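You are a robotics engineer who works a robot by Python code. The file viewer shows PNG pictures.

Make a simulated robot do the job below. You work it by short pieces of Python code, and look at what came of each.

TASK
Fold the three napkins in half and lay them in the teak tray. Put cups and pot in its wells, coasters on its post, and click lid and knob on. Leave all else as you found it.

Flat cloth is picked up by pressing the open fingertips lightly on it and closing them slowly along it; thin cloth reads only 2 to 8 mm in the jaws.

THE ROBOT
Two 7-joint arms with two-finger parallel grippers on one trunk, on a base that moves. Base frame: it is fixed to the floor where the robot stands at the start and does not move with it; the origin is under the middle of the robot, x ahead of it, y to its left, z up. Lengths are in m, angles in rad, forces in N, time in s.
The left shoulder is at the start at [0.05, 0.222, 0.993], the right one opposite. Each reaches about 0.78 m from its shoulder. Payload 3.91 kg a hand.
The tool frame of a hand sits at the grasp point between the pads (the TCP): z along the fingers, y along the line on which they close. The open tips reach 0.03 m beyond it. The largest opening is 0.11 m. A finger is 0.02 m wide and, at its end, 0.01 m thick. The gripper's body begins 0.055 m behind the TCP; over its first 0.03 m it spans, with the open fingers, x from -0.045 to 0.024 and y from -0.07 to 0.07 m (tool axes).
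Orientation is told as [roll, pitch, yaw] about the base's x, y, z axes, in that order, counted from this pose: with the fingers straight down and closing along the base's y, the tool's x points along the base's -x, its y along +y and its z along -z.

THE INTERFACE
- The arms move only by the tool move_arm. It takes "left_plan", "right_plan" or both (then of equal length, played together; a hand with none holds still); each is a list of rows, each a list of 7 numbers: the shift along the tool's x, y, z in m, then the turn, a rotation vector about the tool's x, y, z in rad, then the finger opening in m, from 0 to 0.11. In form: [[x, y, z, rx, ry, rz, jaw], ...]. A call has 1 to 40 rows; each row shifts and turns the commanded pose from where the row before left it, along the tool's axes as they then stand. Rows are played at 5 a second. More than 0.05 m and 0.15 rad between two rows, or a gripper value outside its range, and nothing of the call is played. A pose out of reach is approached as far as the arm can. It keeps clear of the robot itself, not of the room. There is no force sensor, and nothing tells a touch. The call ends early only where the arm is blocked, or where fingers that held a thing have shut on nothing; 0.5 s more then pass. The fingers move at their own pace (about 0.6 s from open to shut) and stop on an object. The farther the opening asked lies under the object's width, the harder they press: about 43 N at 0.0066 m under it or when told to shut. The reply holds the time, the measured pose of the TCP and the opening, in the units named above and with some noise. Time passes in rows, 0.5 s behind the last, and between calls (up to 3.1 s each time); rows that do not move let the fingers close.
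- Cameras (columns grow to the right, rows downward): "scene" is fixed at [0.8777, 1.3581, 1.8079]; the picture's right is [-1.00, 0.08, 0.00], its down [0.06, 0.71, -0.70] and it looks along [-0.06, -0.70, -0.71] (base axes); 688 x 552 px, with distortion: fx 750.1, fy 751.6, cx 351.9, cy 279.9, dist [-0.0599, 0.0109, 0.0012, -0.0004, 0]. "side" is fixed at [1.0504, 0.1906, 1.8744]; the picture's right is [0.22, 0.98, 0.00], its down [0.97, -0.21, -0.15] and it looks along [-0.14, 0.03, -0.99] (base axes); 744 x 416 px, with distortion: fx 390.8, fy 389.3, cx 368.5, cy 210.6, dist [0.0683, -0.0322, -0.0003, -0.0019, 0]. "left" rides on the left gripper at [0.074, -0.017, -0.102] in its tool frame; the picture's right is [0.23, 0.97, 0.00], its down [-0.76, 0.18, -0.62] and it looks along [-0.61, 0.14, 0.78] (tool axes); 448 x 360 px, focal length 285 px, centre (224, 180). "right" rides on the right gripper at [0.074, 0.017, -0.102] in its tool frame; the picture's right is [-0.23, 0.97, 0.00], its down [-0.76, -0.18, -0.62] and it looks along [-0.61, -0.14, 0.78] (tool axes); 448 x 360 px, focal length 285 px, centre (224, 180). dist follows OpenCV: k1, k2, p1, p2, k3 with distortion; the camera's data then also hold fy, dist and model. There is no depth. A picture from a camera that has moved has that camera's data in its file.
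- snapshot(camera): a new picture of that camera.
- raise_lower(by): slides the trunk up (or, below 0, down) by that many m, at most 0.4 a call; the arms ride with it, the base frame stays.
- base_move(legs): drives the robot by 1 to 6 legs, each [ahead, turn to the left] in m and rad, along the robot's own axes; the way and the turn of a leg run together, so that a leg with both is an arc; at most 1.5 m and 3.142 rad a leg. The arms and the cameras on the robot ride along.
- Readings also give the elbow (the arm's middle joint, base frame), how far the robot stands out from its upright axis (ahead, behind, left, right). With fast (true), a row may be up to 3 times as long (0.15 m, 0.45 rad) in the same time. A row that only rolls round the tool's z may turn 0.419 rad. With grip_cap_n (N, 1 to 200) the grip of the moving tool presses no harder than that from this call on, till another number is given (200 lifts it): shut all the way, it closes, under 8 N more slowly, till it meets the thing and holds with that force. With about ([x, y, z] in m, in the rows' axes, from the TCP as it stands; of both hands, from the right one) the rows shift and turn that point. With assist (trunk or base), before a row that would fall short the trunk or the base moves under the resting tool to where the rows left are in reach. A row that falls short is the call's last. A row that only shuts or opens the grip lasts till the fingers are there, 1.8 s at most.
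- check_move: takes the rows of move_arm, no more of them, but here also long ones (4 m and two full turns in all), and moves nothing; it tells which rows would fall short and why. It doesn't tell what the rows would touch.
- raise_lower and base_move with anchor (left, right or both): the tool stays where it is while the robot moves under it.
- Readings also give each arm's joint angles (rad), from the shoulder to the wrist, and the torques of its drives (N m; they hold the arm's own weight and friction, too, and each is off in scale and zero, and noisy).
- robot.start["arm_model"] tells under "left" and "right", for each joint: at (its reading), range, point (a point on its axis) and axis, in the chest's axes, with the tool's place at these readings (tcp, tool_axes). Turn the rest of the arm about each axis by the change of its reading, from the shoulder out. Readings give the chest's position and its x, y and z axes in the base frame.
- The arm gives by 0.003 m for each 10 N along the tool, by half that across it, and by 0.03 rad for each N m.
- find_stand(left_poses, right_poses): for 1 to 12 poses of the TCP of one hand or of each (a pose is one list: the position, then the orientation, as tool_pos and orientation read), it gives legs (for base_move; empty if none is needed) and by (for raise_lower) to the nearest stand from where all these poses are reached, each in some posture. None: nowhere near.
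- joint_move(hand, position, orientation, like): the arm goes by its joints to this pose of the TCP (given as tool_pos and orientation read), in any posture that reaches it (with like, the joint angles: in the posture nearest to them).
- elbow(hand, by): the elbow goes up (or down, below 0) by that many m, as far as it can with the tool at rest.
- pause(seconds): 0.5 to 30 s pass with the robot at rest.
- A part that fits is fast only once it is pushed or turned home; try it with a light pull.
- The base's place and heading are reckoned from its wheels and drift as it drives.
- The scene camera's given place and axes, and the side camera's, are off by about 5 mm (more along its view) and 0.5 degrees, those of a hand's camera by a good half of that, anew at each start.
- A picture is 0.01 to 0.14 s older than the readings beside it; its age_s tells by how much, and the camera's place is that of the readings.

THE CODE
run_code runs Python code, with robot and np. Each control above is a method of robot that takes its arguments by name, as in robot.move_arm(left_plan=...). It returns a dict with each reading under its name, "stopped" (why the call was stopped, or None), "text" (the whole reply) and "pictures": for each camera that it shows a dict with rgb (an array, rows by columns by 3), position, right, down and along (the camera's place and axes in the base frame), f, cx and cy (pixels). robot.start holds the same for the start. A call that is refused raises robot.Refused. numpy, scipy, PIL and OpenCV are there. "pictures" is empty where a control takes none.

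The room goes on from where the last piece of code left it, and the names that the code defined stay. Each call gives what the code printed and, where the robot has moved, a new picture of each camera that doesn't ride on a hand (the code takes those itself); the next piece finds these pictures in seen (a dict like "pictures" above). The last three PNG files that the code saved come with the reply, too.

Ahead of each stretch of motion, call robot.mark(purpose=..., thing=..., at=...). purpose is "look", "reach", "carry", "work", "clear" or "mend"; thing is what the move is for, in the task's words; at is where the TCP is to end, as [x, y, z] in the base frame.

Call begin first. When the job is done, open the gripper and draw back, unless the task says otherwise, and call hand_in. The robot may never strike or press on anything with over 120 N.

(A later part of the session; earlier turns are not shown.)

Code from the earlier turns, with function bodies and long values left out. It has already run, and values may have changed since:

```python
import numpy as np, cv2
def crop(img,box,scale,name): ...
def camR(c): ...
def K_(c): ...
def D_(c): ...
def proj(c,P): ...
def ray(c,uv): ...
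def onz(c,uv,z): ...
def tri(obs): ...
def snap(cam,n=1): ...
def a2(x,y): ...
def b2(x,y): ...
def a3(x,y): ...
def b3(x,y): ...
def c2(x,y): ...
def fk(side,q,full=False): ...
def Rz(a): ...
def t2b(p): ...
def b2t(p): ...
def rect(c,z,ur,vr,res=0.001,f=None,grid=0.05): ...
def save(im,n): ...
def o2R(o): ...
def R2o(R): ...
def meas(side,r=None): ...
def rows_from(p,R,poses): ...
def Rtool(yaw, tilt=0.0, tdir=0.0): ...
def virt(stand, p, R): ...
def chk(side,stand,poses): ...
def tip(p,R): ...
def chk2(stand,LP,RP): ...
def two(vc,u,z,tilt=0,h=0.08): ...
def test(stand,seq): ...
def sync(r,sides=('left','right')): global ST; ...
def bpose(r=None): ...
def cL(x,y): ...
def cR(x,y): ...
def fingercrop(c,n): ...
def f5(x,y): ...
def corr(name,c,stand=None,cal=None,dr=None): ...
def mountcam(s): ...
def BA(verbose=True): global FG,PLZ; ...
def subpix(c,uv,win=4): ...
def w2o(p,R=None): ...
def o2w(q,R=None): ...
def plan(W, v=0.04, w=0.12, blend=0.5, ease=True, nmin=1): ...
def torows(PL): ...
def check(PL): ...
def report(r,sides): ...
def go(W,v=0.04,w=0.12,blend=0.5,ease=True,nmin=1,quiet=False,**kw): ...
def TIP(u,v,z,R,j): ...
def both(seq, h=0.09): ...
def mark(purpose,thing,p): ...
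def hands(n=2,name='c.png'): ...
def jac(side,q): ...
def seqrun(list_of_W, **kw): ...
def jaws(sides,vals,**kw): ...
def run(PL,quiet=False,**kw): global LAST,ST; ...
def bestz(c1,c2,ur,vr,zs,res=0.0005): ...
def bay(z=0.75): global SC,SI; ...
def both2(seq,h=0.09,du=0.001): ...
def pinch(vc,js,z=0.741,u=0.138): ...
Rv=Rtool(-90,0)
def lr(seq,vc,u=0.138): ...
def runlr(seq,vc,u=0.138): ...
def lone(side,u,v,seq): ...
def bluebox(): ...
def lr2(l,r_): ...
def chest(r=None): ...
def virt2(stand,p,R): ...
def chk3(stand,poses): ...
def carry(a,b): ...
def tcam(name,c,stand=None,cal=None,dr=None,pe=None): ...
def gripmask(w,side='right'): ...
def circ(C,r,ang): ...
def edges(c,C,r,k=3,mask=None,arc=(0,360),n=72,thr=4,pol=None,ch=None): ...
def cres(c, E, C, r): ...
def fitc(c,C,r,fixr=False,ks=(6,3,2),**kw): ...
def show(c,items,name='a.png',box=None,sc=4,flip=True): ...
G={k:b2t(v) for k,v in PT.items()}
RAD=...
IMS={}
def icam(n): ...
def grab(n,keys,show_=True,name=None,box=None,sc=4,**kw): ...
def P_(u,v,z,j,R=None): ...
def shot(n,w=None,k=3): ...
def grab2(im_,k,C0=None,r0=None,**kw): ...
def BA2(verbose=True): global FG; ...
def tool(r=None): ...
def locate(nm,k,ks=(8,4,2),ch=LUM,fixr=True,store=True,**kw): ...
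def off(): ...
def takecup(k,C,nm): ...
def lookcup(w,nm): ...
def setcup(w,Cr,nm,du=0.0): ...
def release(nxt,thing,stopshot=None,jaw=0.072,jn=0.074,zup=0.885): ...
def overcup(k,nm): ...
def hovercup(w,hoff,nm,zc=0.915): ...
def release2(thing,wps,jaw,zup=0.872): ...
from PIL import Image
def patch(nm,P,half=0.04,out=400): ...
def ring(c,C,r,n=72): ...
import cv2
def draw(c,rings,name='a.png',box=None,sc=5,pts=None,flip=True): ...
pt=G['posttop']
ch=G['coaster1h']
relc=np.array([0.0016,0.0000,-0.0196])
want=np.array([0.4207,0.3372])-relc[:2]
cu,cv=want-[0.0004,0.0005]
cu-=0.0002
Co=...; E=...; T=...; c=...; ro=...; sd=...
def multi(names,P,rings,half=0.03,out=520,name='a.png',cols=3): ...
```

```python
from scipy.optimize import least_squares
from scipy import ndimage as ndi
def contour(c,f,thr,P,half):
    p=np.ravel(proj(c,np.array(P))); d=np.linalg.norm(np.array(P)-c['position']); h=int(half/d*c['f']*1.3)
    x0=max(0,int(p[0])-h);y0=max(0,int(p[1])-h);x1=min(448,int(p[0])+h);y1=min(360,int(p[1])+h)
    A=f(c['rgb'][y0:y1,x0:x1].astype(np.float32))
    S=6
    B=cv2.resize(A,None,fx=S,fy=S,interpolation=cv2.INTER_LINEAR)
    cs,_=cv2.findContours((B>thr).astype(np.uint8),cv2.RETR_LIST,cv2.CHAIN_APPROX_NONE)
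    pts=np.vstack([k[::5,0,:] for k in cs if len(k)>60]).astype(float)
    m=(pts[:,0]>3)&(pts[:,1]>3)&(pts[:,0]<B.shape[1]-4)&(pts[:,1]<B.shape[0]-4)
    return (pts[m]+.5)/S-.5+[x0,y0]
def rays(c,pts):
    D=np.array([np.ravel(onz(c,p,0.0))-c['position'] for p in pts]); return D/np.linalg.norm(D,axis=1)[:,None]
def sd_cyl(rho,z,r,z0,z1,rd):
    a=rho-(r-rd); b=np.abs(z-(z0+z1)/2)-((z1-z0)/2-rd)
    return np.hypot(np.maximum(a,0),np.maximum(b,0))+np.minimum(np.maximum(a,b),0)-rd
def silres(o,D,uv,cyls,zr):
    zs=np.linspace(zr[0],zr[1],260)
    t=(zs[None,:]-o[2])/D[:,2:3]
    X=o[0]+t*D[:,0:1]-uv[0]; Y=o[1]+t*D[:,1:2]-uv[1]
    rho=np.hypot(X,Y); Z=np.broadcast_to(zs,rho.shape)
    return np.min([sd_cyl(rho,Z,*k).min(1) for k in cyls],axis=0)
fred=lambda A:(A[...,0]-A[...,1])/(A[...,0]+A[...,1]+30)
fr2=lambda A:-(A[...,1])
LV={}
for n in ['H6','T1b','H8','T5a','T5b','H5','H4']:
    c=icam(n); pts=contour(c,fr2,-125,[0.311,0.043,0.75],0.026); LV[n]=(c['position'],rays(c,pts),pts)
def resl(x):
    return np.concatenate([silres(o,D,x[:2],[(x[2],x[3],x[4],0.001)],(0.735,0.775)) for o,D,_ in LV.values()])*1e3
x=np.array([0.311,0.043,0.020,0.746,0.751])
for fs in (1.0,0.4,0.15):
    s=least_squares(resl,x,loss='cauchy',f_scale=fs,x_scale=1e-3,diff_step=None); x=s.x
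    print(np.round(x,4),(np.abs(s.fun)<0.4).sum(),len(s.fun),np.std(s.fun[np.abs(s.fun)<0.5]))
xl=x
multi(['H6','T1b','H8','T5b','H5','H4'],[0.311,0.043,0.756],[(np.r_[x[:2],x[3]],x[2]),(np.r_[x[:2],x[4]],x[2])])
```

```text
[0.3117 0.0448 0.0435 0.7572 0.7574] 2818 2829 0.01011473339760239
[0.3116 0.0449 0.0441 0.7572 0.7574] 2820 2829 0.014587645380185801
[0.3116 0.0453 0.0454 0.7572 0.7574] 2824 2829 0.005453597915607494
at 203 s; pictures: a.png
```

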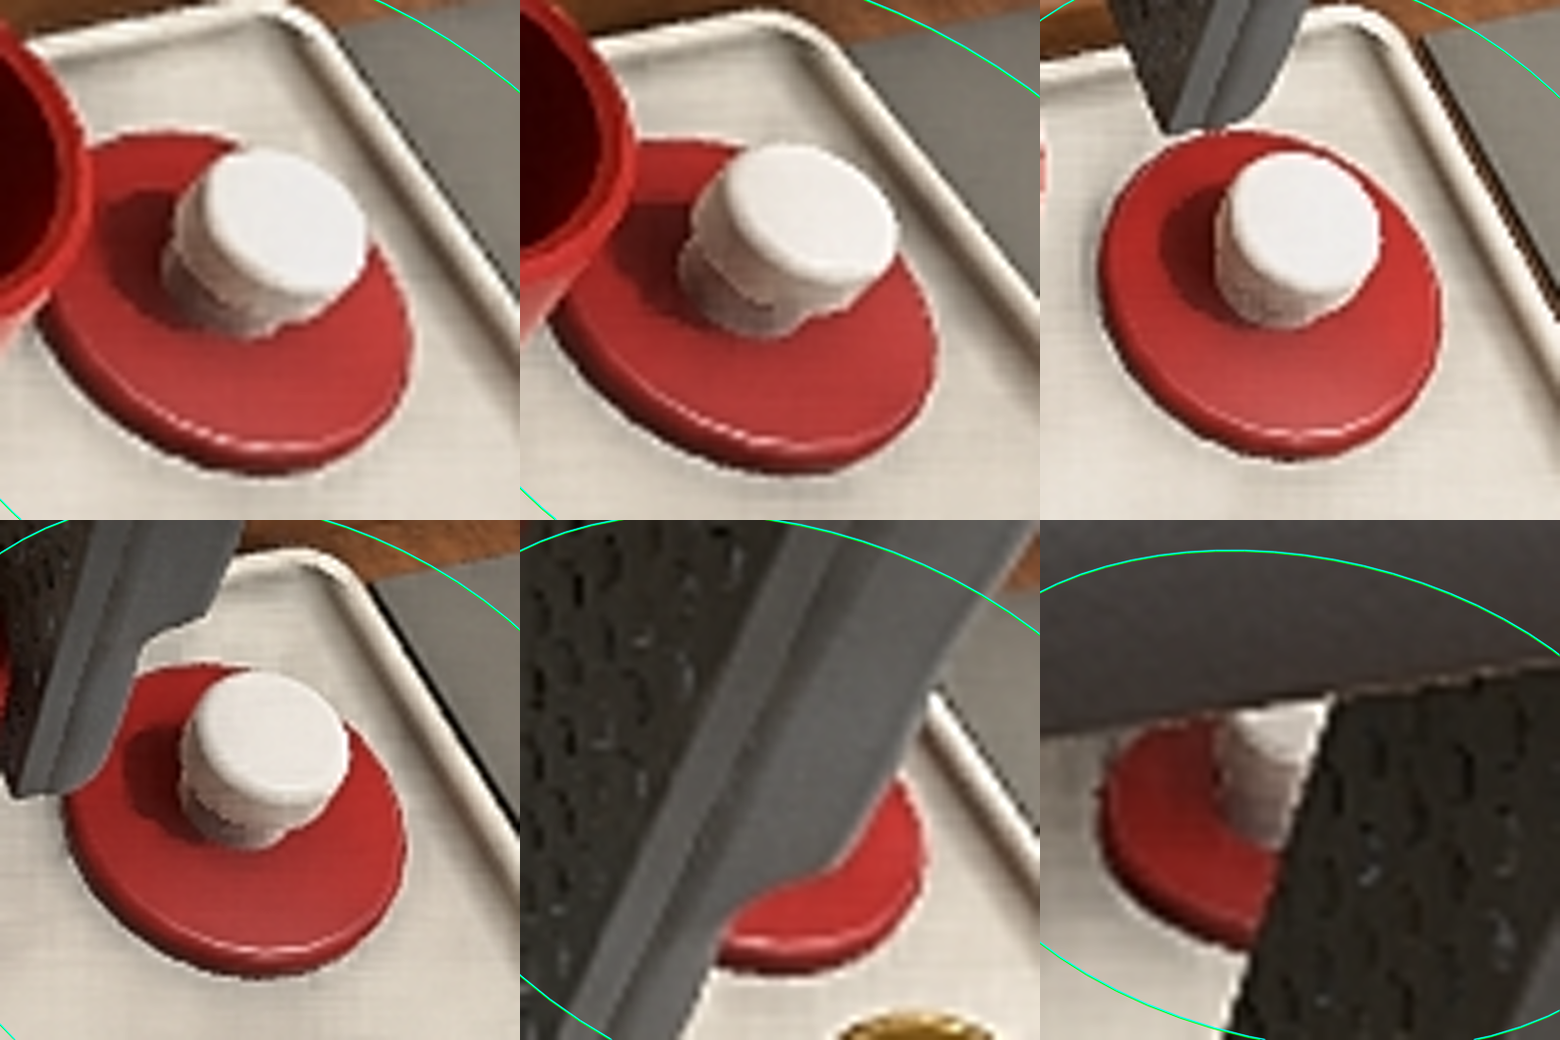

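```python
def silres(o,D,uv,cyls):
    out=[]
    for r,z0,z1,rb,rt in cyls:   # radius, bottom, top, rounding at bottom, at top
        a=np.linspace(0,np.pi/2,8)
        zs=np.r_[z0+rb*(1-np.cos(a)),np.linspace(z0+rb,z1-rt,12),z1-rt+rt*np.sin(a)]
        rs=np.r_[r-rb+rb*np.sin(a),np.full(12,r),r-rt+rt*np.cos(a)]
        t=(zs[None,:]-o[2])/D[:,2:3]
        rho=np.hypot(o[0]+t*D[:,0:1]-uv[0],o[1]+t*D[:,1:2]-uv[1])
        out.append((rho-rs).min(1))
    return np.min(out,axis=0)
def resl(x):
    return np.concatenate([silres(o,D,x[:2],[(x[2],x[3],x[4],0.001,0.001)]) for o,D,_ in LV.values()])*1e3
x=np.array([0.312,0.043,0.020,0.748,0.753])
for fs in (1.0,0.4,0.2):
    s=least_squares(resl,x,loss='cauchy',f_scale=fs,x_scale=1e-3); x=s.x
    print(np.round(x,4),(np.abs(s.fun)<0.4).sum(),len(s.fun),np.std(s.fun[np.abs(s.fun)<0.5]))
xl=x
# white knob of the lid: contour points well inside the disc
def resk(y):
    out=[]
    for n in ['H6','T1b','H8','T5a','T5b']:
        o,D,_=LV[n]
        m=silres(o,D,xl[:2],[(xl[2],xl[3],xl[4],0.001,0.001)])<-0.001
        out.append(silres(o,D[m],y[:2],[(y[2],y[3],y[4],0.001,0.0015),(y[5],xl[4],y[3],0.0001,0.0001)]))
    return np.concatenate(out)*1e3
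y=np.array([xl[0],xl[1],0.009,0.759,0.766,0.007])
for fs in (1.0,0.4,0.2):
    s=least_squares(resk,y,loss='cauchy',f_scale=fs,x_scale=1e-3); y=s.x
    print(np.round(y,4),(np.abs(s.fun)<0.4).sum(),len(s.fun),np.std(s.fun[np.abs(s.fun)<0.5]))
yl=y
multi(['H6','T1b','H8','T5b','H5','H4'],[0.311,0.043,0.756],[(np.r_[x[:2],x[3]],x[2]),(np.r_[x[:2],x[4]],x[2]),(np.r_[y[:2],y[4]],y[2]-0.0015),(np.r_[y[:2],y[3]],y[2]),(np.r_[y[:2],x[4]],y[5])])
```

```text
[0.3131 0.0434 0.0203 0.744  0.7677] 424 2829 0.27732029415295567
[0.3123 0.0428 0.0211 0.744  0.7648] 554 2829 0.23976423258113952
[0.3121 0.0427 0.0213 0.744  0.7643] 575 2829 0.22135779065422684
[0.345  0.0717 0.0056 0.8268 0.8423 0.0036] 160 1169 0.28845666670469794
[0.3445 0.0713 0.0053 0.8259 0.8414 0.0034] 212 1169 0.2617489195446034
[0.3439 0.0709 0.0053 0.8243 0.8399 0.0032] 219 1169 0.24836984051783073
at 203 s; pictures: a.png
```

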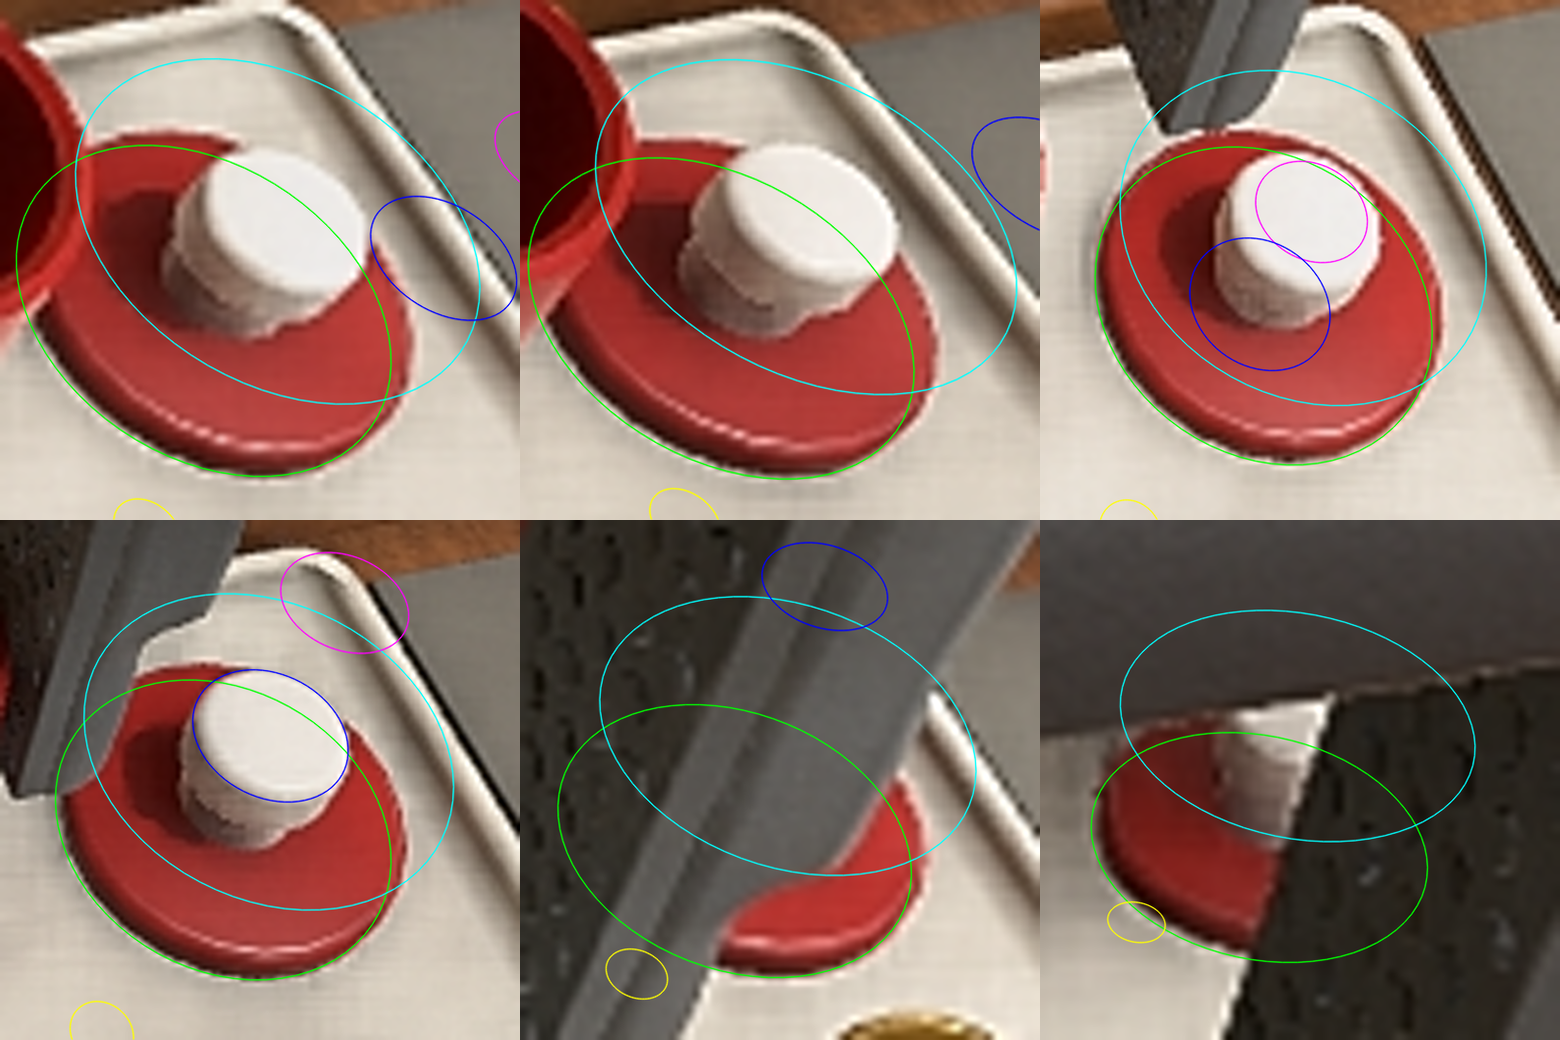

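```python
for n in LV:
    c=icam(n); o,D,pts=LV[n]
    A=c['rgb'].astype(np.float32)
    red=ndi.maximum_filter((fred(A)>0.3).astype(np.uint8),3)
    wh=ndi.maximum_filter((A[...,1]>140).astype(np.uint8),5)
    ij=np.round(pts).astype(int)
    m=(red[ij[:,1],ij[:,0]]>0)&(wh[ij[:,1],ij[:,0]]>0)
    LV[n]=(o,D[m],pts[m])
x=np.array([0.3115,0.042,0.0205,0.7455,0.750])
LD={n:(o,D[np.abs(silres(o,D,x[:2],[(x[2],x[3],x[4],0.001,0.001)]))<0.003]) for n,(o,D,_) in LV.items()}
def resl(x):
    return np.concatenate([silres(o,D,x[:2],[(x[2],x[3],x[4],0.001,0.001)]) for o,D in LD.values()])*1e3
for fs in (0.5,0.2):
    s=least_squares(resl,x,loss='cauchy',f_scale=fs,x_scale=1e-3); x=s.x
    print(np.round(x,4),(np.abs(s.fun)<0.4).sum(),len(s.fun),np.std(s.fun[np.abs(s.fun)<0.5]))
xl=x
y=np.array([xl[0],xl[1],0.009,0.756,0.764,0.007])
KD={n:(o,D[silres(o,D,xl[:2],[(xl[2],xl[3],xl[4],0.001,0.001)])<-0.0015]) for n,(o,D,_) in LV.items() if n not in('H5','H4')}
def resk(y):
    return np.concatenate([silres(o,D,y[:2],[(y[2],y[3],y[4],0.001,0.0015),(y[5],xl[4],y[3],0.0001,0.0001)]) for o,D in KD.values()])*1e3
for fs in (0.6,0.2):
    s=least_squares(resk,y,loss='cauchy',f_scale=fs,x_scale=1e-3); y=s.x
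    print(np.round(y,4),(np.abs(s.fun)<0.4).sum(),len(s.fun),np.std(s.fun[np.abs(s.fun)<0.5]))
yl=y
multi(['H6','T1b','H8','T5b','H5','H4'],[0.311,0.043,0.756],[(np.r_[x[:2],x[3]],x[2]),(np.r_[x[:2],x[4]],x[2]),(np.r_[y[:2],y[4]],y[2]-0.0015),(np.r_[y[:2],y[3]],y[2]),(np.r_[y[:2],x[4]],y[5])])
```

```text
[0.3121 0.0428 0.0213 0.7442 0.749 ] 613 774 0.20687954392995142
[0.3121 0.0428 0.0213 0.7442 0.7489] 609 774 0.20589322145086034
[0.3133 0.0441 0.0088 0.7606 0.7698 0.0066] 166 249 0.23281338251389005
[0.3127 0.0436 0.0088 0.7595 0.7685 0.0065] 166 249 0.2200820812273556
at 203 s; pictures: a.png
```

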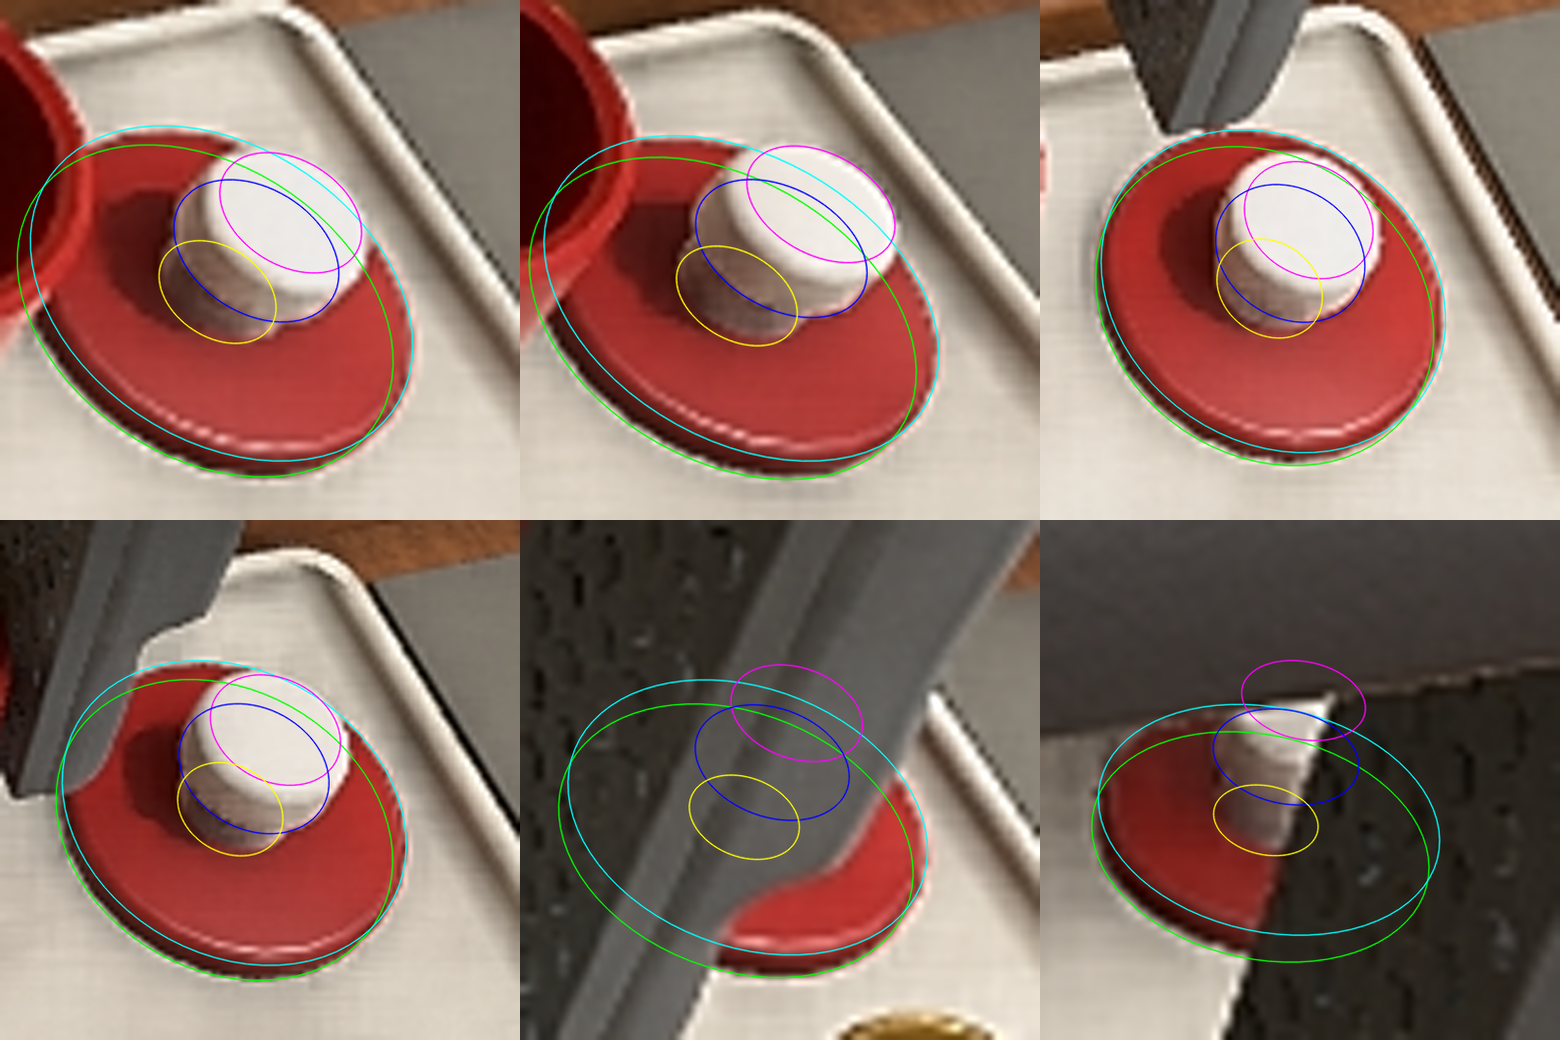

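```python
fy=lambda A:(A[...,0]-A[...,2])/(A[...,0]+A[...,2]+20)
BV={}
for n in ['T2a','T2b','H5','T5a','T5b','H10','T7a','T7b','T1b','H8','H6']:
    c=icam(n)
    pts=contour(c,fy,0.27,[0.321,0.095,0.756],0.02)
    A=c['rgb'].astype(np.float32)
    dark=ndi.maximum_filter(((A.max(2)<70)&(fy(A)<0.15)).astype(np.uint8),5)
    ij=np.round(pts).astype(int); m=dark[ij[:,1],ij[:,0]]==0
    pts=pts[m]; BV[n]=(c['position'],rays(c,pts),pts)
b=np.array([0.322,0.095,0.0125,0.757,0.767,0.0105,0.745,0.003,0.003])
def cy(b): return [(b[2],b[3],b[4],b[7],b[8]),(b[5],b[6],b[3]+0.002,0.0002,0.0002)]
for thr,fs in ((0.003,0.6),(0.0015,0.25)):
    BD={n:(o,D[np.abs(silres(o,D,b[:2],cy(b)))<thr]) for n,(o,D,_) in BV.items()}
    s=least_squares(lambda b:np.concatenate([silres(o,D,b[:2],cy(b)) for o,D in BD.values()])*1e3,b,loss='cauchy',f_scale=fs,x_scale=1e-3); b=s.x
    print(np.round(b,4),(np.abs(s.fun)<0.4).sum(),len(s.fun),np.std(s.fun[np.abs(s.fun)<0.5]))
xb=b
multi(['T2a','H5','T5b','H10','T7b','T1b'],[0.321,0.095,0.756],[(np.r_[b[:2],b[6]],b[5]),(np.r_[b[:2],b[3]],b[5]),(np.r_[b[:2],b[4]],b[2]-b[8]),(np.r_[b[:2],(b[3]+b[4])/2],b[2])],half=0.022,name='b.png')
# post top
PO={}
for n in ['Q1','S6','S7','P5','U3','U4']:
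    c=icam(n)
    Cp,rp,E,sd=fitc(c,G['posttop']-[0,0,0.0005],0.0038,fixr=False,ks=(3,2,2))
    PO[n]=(c,np.array(E)); print(n,np.round(Cp,4),round(rp,4),len(E),round(sd,2),np.round(c['position'],3))
def resp(x,names):
    return np.concatenate([np.linalg.norm(np.array([np.ravel(onz(PO[n][0],p,x[2]))[:2] for p in PO[n][1]])-x[:2],axis=1)-x[3] for n in names])*1e3
for names in (list(PO),['Q1','S6','S7','U3']):
    s=least_squares(resp,[0.4207,0.337,0.818,0.004],args=(names,),loss='cauchy',f_scale=0.2,x_scale=1e-3); print(np.round(s.x,5),np.std(s.fun))
```

```text
[0.3218 0.0947 0.0127 0.7492 0.7683 0.0099 0.7432 0.0148 0.0043] 1256 1919 0.2451103826129151
[0.3219 0.0948 0.0127 0.7489 0.768  0.01   0.7435 0.0158 0.0036] 1300 1720 0.23187670707316574
Q1 [0.4206 0.337  0.8179] 0.0041 72 0.09 [0.441 0.361 0.964]
S6 [0.4208 0.3376 0.8179] 0.0039 72 0.16 [0.441 0.411 0.908]
S7 [0.4209 0.3381 0.8179] 0.0038 72 0.11 [0.441 0.41  0.924]
P5 [0.4209 0.3365 0.8179] 0.0039 69 0.26 [0.349 0.411 0.945]
U3 [0.4205 0.3368 0.8179] 0.004 63 0.25 [0.444 0.409 0.978]
U4 [0.4209 0.3373 0.8179] 0.0042 56 0.35 [0.368 0.403 0.983]
[0.42064 0.33698 0.81746 0.00405] 0.41920812912829836
[0.4205  0.33679 0.81676 0.00404] 0.31047611353201593
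at 203 s; pictures: b.png
```

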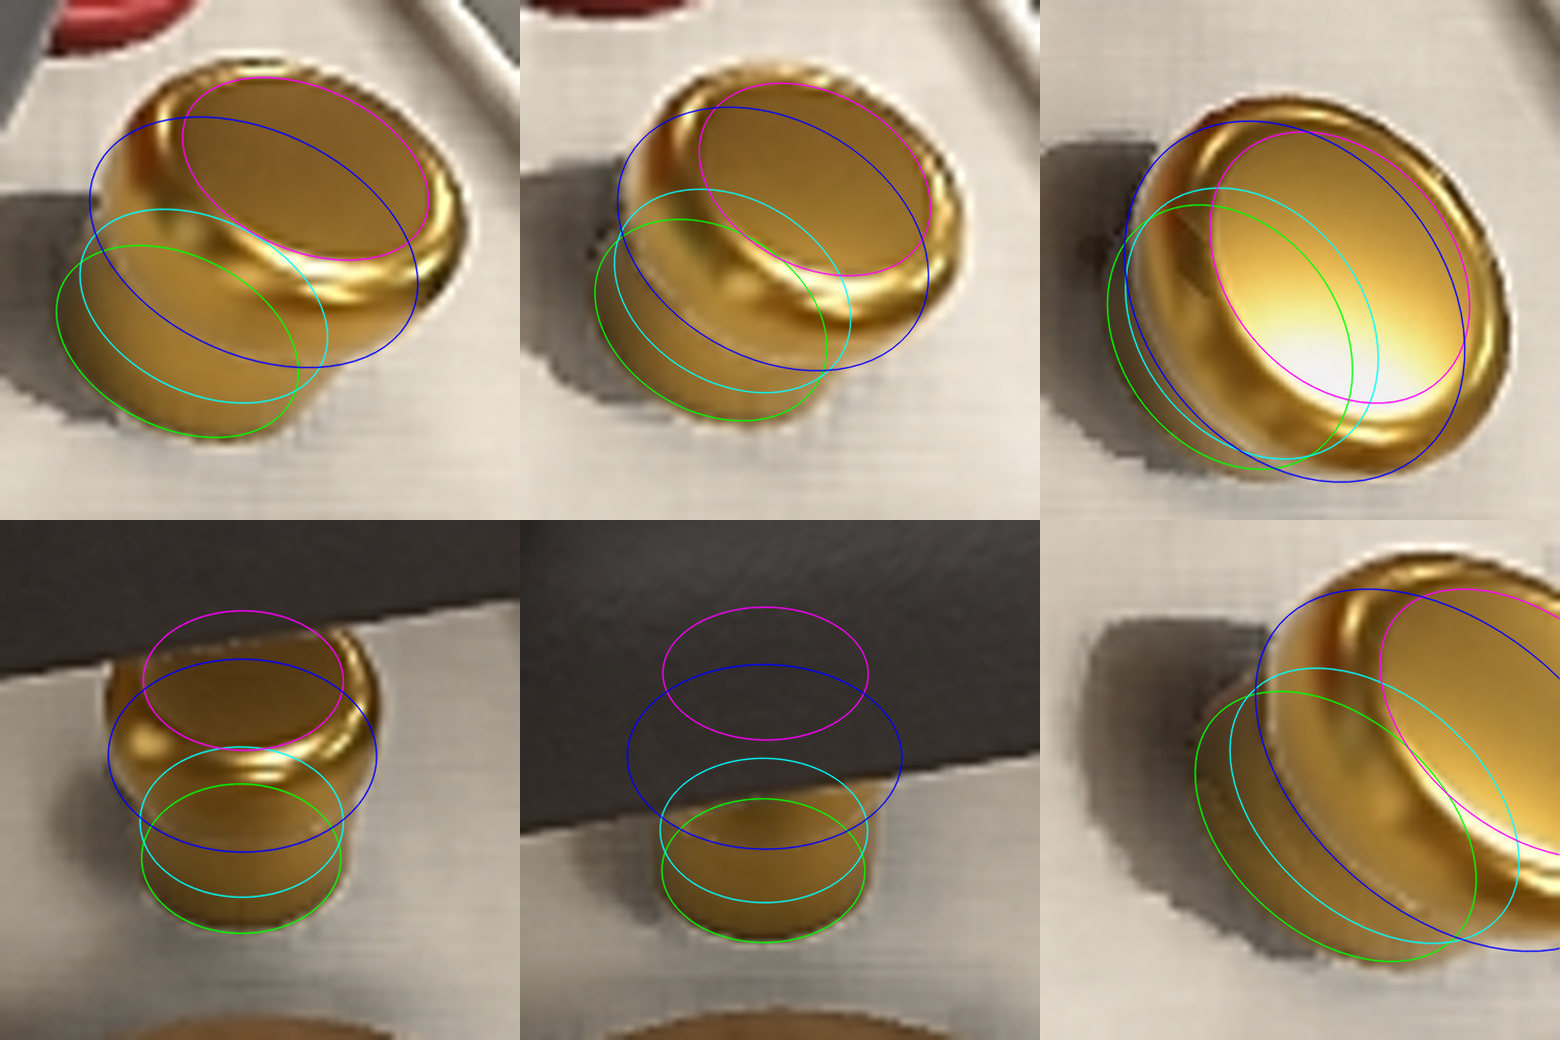

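```python
G['lid']=np.array([0.3121,0.0428,0.749]); G['knob']=np.array([0.3219,0.0948,0.768])
lu,lv=0.3121-0.0015-0.0006,0.0428-0.0003
W1={'right':[P_(cu,cv,0.846,0.075,Rv),P_(cu-0.002,0.285,0.853,0.075,Rv),P_(lu,lv+0.025,0.820,0.030,Rv),P_(lu,lv,0.805,0.030,Rv)]}
mark('clear','coaster',[cu,cv,0.85])
r=go({'right':[P_(cu,cv,0.8196,0.075,Rv)]},nmin=2,quiet=True)
mark('reach','lid',[lu,lv,0.780])
r=go(W1,v=0.035)
print(tool()[0],off())
shot('H11'); c=icam('H11')
def lidrings(u,v,dz=0):
    return [(np.array([u,v,0.7445+dz]),0.0213),(np.array([u,v,0.749+dz]),0.0213),(np.array([u,v,0.7675+dz]),0.0073),(np.array([u,v,0.7585+dz]),0.0088)]
draw(c,lidrings(0.3121,0.0428),'a.png',(120,20,330,200),6)
```

```text
right at [0.3102 0.0429 0.8049] err mm [ 0.2  0.4 -0.1] rot [ 0.14 -0.25 -0.02] jaw 0.0429 q [0.963, 2.508, -2.323, 1.58, -0.677, 0.62, -1.648] tq [-7.9, 6.86, 1.36, -3.66, -0.03, 0.2, -0.09]
t 206.3 chest [0.3732, 0.2337, 1.0989] stopped None
[0.31022042 0.04286941 0.8049    ] [ 2.20421336e-04  3.69414606e-04 -1.00000000e-04]
at 207 s; pictures: scene, side, a.png
```

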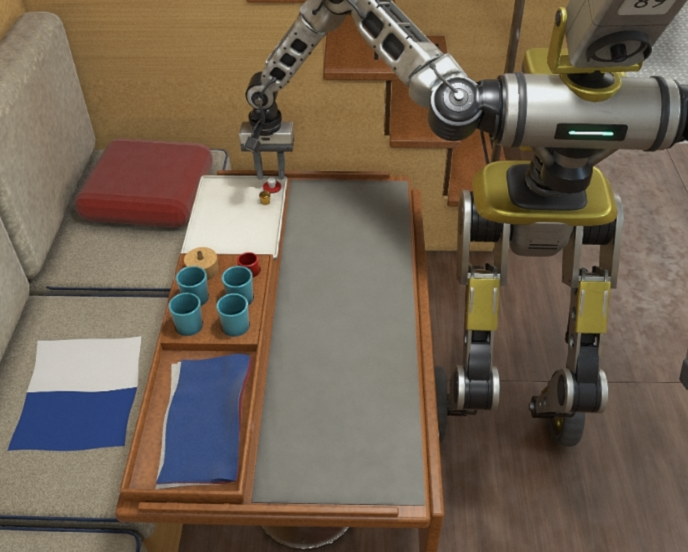

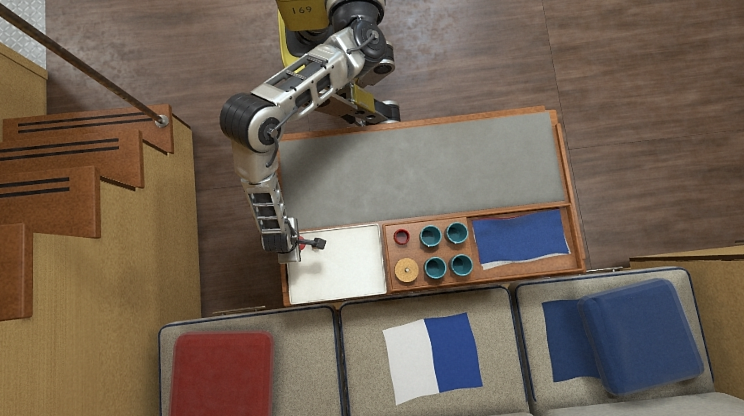

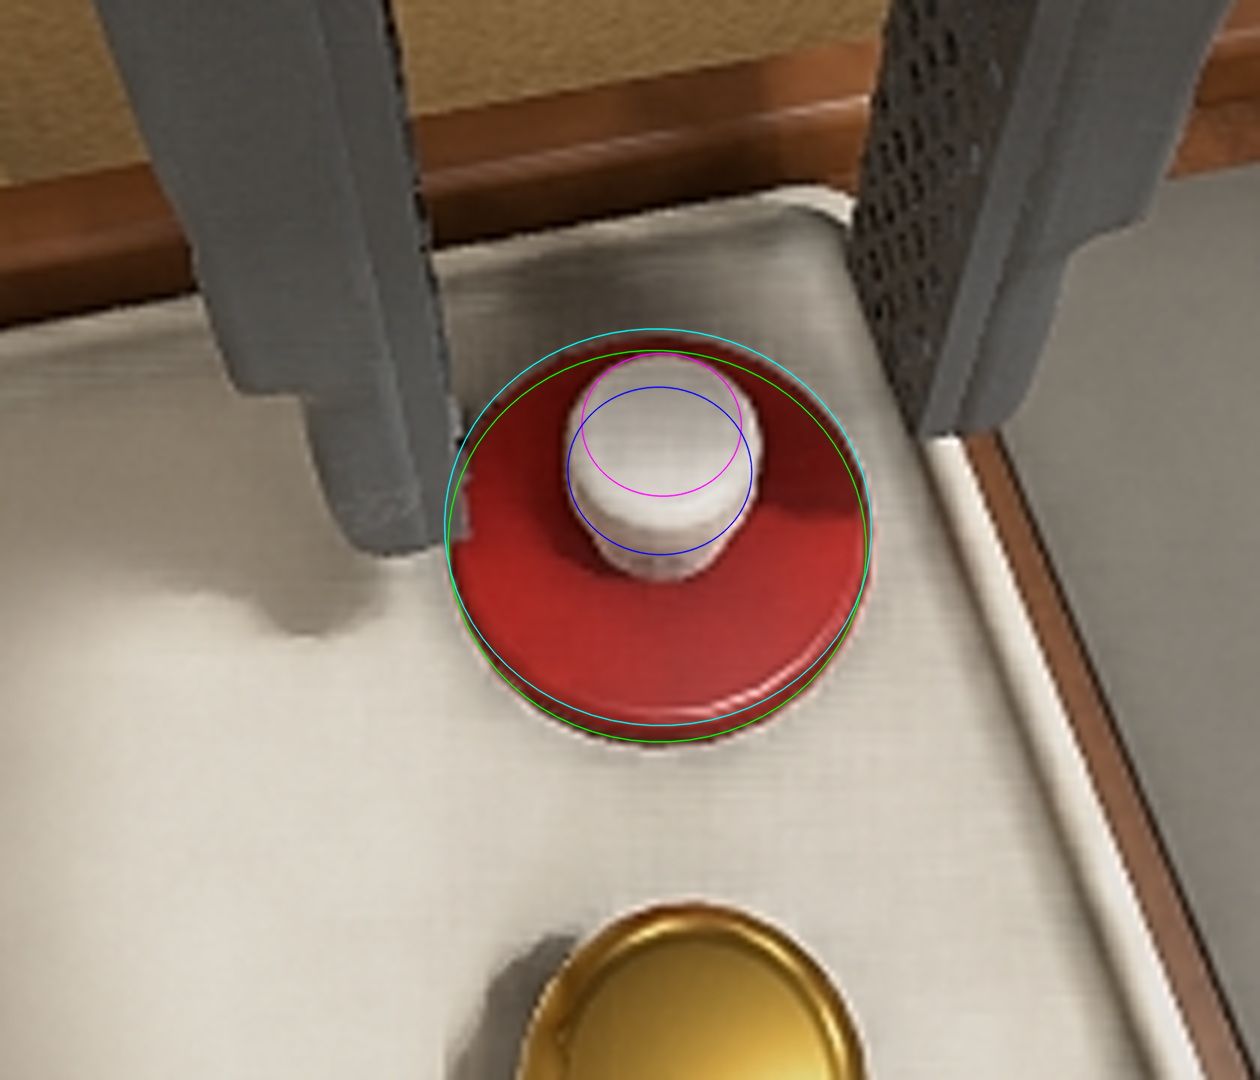

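```python
def lidpts(n,P,half=0.026):
    c=icam(n); pts=contour(c,fr2,-115,P,half)
    A=c['rgb'].astype(np.float32)
    red=ndi.maximum_filter((fred(A)>0.3).astype(np.uint8),3)
    wh=ndi.maximum_filter((A[...,1]>135).astype(np.uint8),5)
    ij=np.round(pts).astype(int)
    m=(red[ij[:,1],ij[:,0]]>0)&(wh[ij[:,1],ij[:,0]]>0)
    return (c['position'],rays(c,pts[m]),pts[m])
shot('H11b')
LV['H11b']=lidpts('H11b',[0.312,0.043,0.75])
def fitlid(names):
    x=xl.copy()
    LD={n:(LV[n][0],LV[n][1][np.abs(silres(LV[n][0],LV[n][1],x[:2],[(x[2],x[3],x[4],0.001,0.001)]))<0.002]) for n in names}
    s=least_squares(lambda x:np.concatenate([silres(o,D,x[:2],[(x[2],x[3],x[4],0.001,0.001)]) for o,D in LD.values()])*1e3,x,loss='cauchy',f_scale=0.25,x_scale=1e-3); x=s.x
    print(np.round(x,4),(np.abs(s.fun)<0.4).sum(),len(s.fun),np.std(s.fun[np.abs(s.fun)<0.5]))
    KD={n:(LV[n][0],LV[n][1][silres(LV[n][0],LV[n][1],x[:2],[(x[2],x[3],x[4],0.001,0.001)])<-0.0015]) for n in names if n not in('H5','H4')}
    y=np.array([x[0],x[1],0.009,0.758,0.766,0.007])
    s=least_squares(lambda y:np.concatenate([silres(o,D,y[:2],[(y[2],y[3],y[4],0.001,0.0015),(y[5],x[4],y[3],0.0001,0.0001)]) for o,D in KD.values()])*1e3,y,loss='cauchy',f_scale=0.3,x_scale=1e-3); y=s.x
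    print(np.round(y,4),(np.abs(s.fun)<0.4).sum(),len(s.fun),np.std(s.fun[np.abs(s.fun)<0.5]))
    return x,y
x,y=fitlid(list(LV))
xl2,yl2=x,y
multi(['H6','T1b','H8','T5b','H11b'],[0.311,0.043,0.756],[(np.r_[x[:2],x[3]],x[2]),(np.r_[x[:2],x[4]],x[2]),(np.r_[y[:2],y[4]],y[2]-0.0015),(np.r_[y[:2],y[3]],y[2]),(np.r_[y[:2],x[4]],y[5])])
print(tool()[0]); print(IMS['H11b'].keys() if isinstance(IMS['H11b'],dict) else type(IMS['H11b']))
rr=robot.snapshot(camera='right'); print(rr['text'][:600])
```

```text
[0.3121 0.0429 0.0214 0.7442 0.7489] 743 889 0.20908634938874376
[0.3118 0.0431 0.009  0.7584 0.7657 0.0068] 234 389 0.22527972466123425
[0.31022042 0.04286941 0.8049    ]
<class 'tuple'>
taken
at 207 s; pictures: a.png
```

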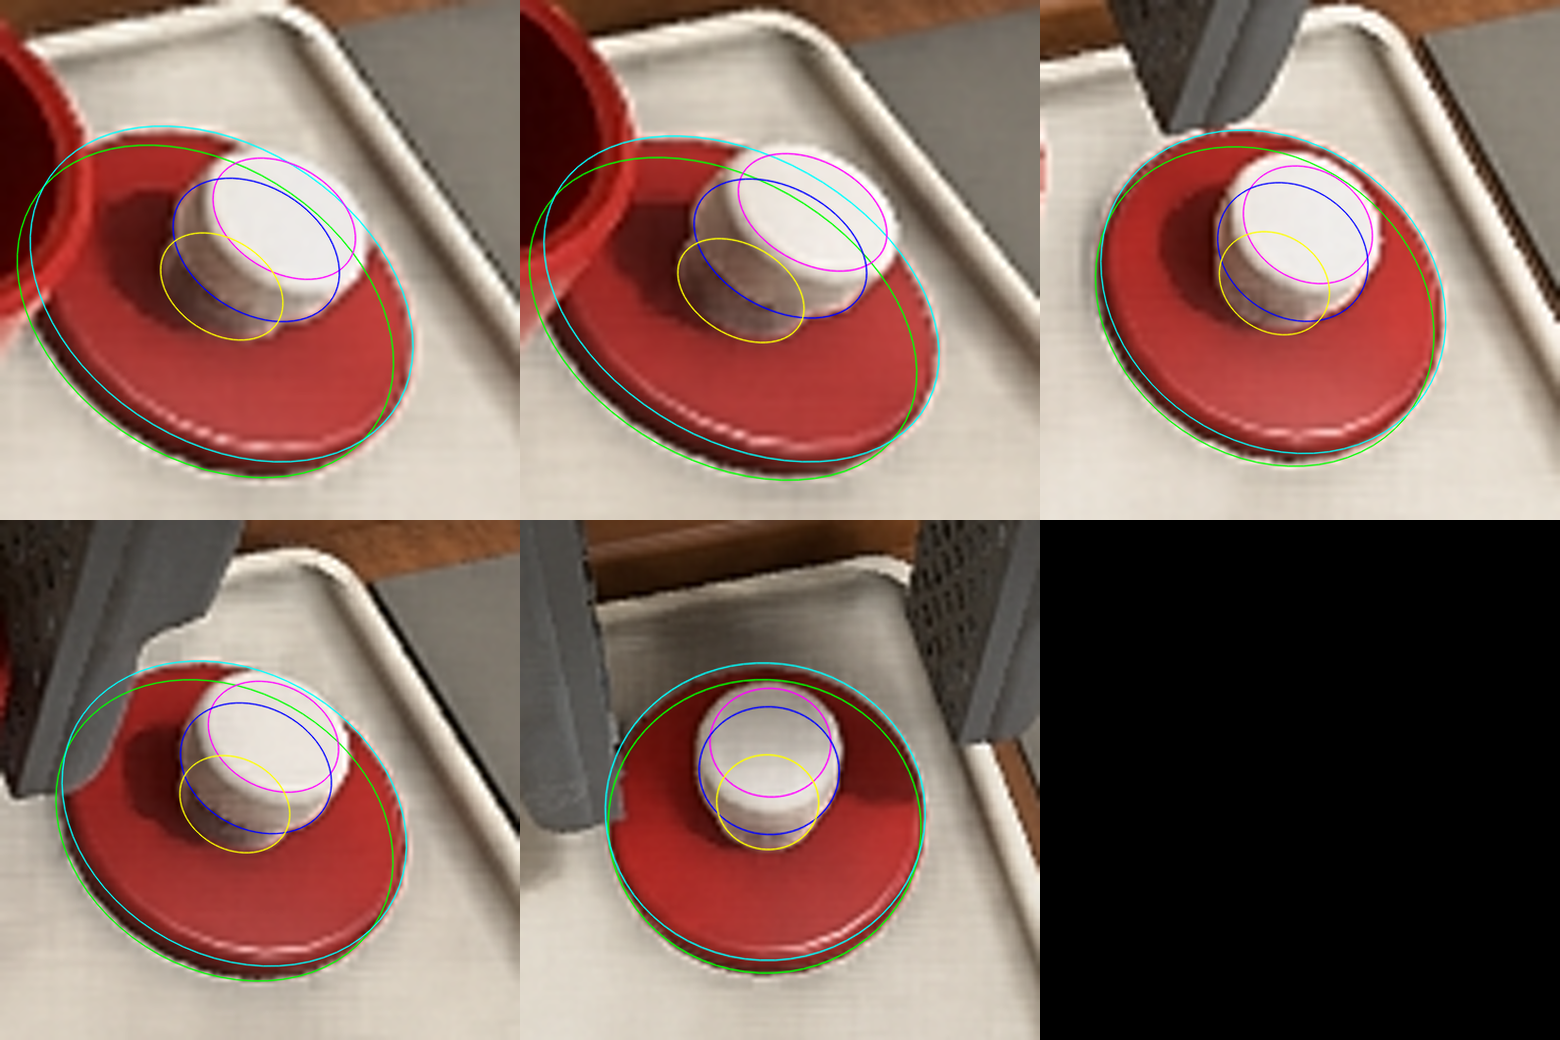

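```python
lu,lv=0.3120-0.0015-0.0005,0.0430-0.0005
r=go({'right':[P_(lu,lv,0.7798,0.029,Rv)]},v=0.012,grip_cap_n=200)
print(tool()[0],off())
shot('T8a'); c=icam('T8a')
def lidrings(u,v,dz=0):
    return [(np.array([u,v,0.7442+dz]),0.0214),(np.array([u,v,0.7489+dz]),0.0214),(np.array([u,v,0.7657+dz]),0.0075),(np.array([u,v,0.7584+dz]),0.009)]
draw(c,lidrings(0.3121,0.0429),'a.png',(130,40,320,210),6)
```

```text
right at [0.3107 0.0425 0.7801] err mm [0.7 0.  0.3] rot [0.31 0.13 0.09] jaw 0.0299 q [1.031, 2.463, -2.384, 1.538, -0.688, 0.593, -1.644] tq [-8.23, 5.49, 1.07, -3.22, 0.01, 0.04, -0.03]
t 208.0 chest [0.3732, 0.2336, 1.099] stopped None
[0.31067091 0.04252727 0.7801    ] [6.70909840e-04 2.72741269e-05 3.00000000e-04]
at 208 s; pictures: scene, side, a.png
```

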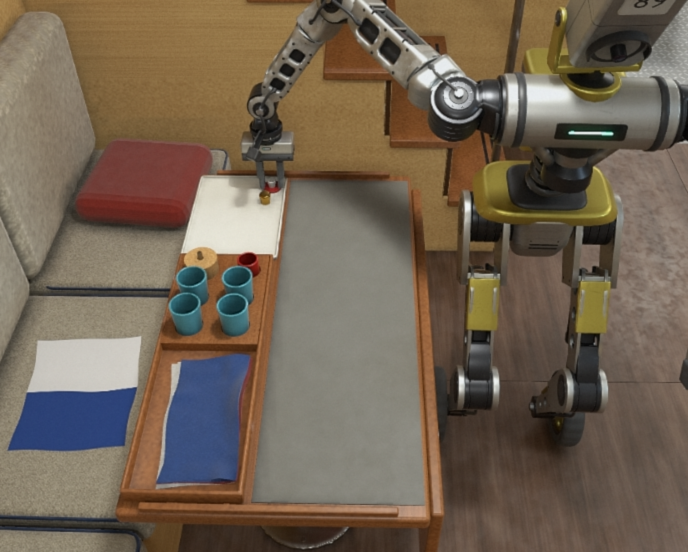

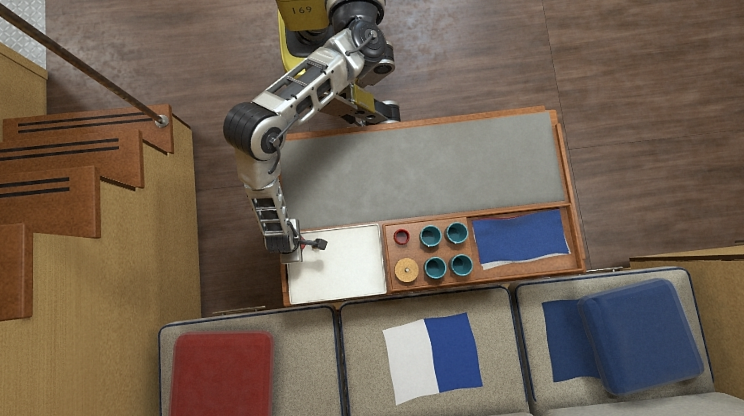

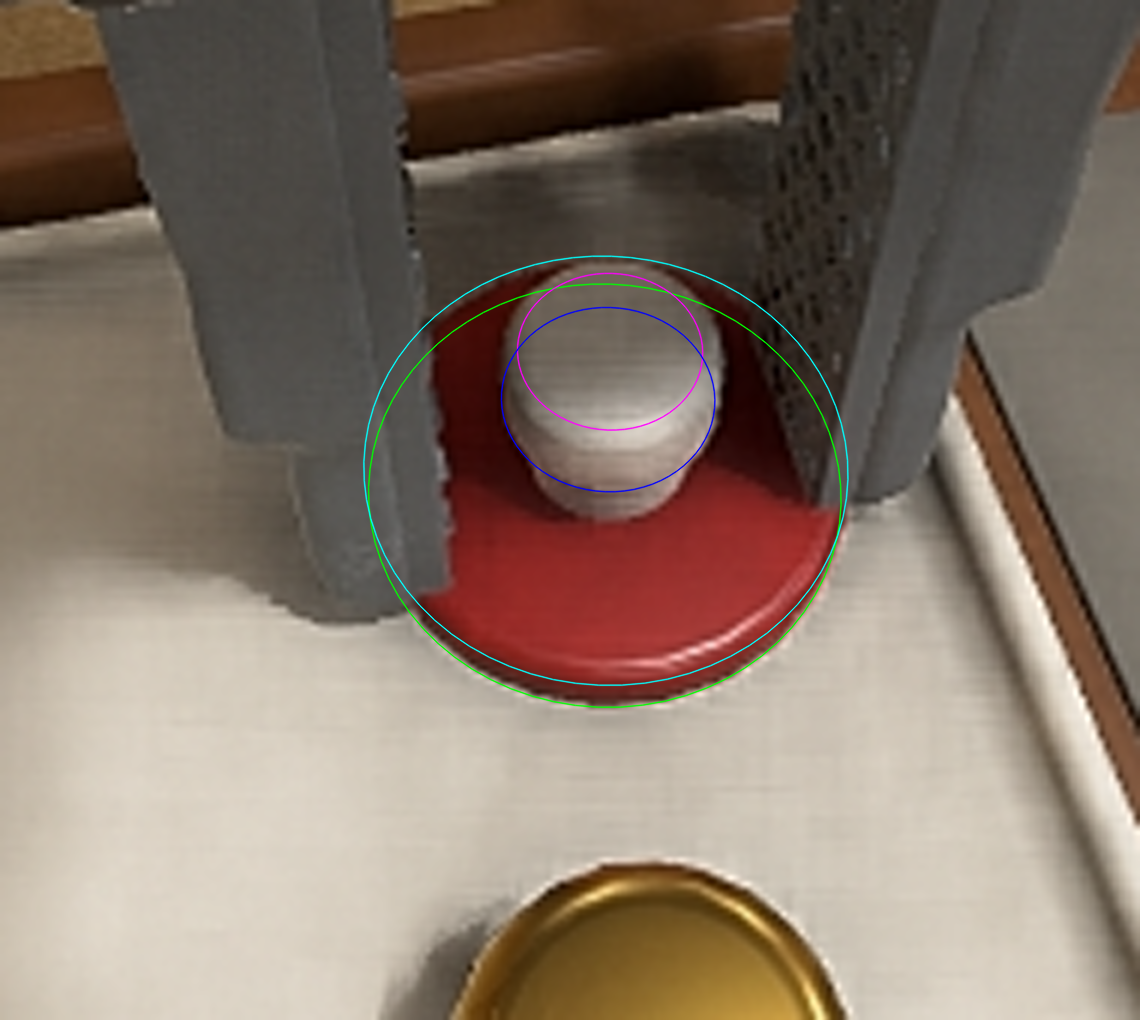

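```python
r=jaws(('right',),[0.0],grip_cap_n=30)
print(tool()[0],off())
shot('T8b'); c=icam('T8b')
def fitheld(n,guess,dz):
    o,D,pts=lidpts(n,[guess[0],guess[1],0.75+dz])
    cy_=[(0.0214,0.7442+dz,0.7489+dz,0.001,0.001)]
    D1=D[np.abs(silres(o,D,guess,cy_))<0.0015]
    s=least_squares(lambda x:silres(o,D1,x,cy_)*1e3,np.array(guess[:2],float),loss='cauchy',f_scale=0.25,x_scale=1e-3)
    return s.x,len(D1),np.std(s.fun)
def fitheld2(c,guess,dz):
    Cn,_,E,sd=fitc(c,np.array([guess[0],guess[1],0.7449+dz]),0.0211,fixr=True,ks=(3,2,2),arc=(25,155),ch=(0,1,0.5))
    return Cn,len(E),sd
T=tool()[0]
for n in ('T8a','T8b'):
    uv,n_,sd=fitheld(n,[0.3121,0.0429],0); print(n,np.round(uv,4),n_,sd,np.round(uv-T[:2],4), fitheld2(icam(n),[0.3121,0.0429],0))
draw(c,lidrings(*uv),'a.png',(130,40,320,210),6)
```

```text
right at [0.3108 0.0426 0.78  ] err mm [0.8 0.1 0.2] rot [0.19 0.09 0.09] jaw 0.0163 q [1.031, 2.463, -2.384, 1.538, -0.688, 0.592, -1.642] tq [-8.36, 6.0, 1.08, -3.09, -0.01, 0.18, -0.06]
t 209.1 chest [0.3733, 0.2336, 1.099] stopped None
[0.31075644 0.0426399  0.78      ] [0.00075644 0.0001399  0.0002    ]
T8a [0.312 0.043] 59 0.08428974411751913 [0.0013 0.0003] (array([0.31203178, 0.04331471, 0.7449    ]), 26, 0.1624823817026948)
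T8b [0.3123 0.043 ] 67 0.0898732447581412 [0.0016 0.0003] (array([0.3123625 , 0.04334869, 0.7449    ]), 26, 0.16559151531762598)
at 209 s; pictures: scene, side, a.png
```

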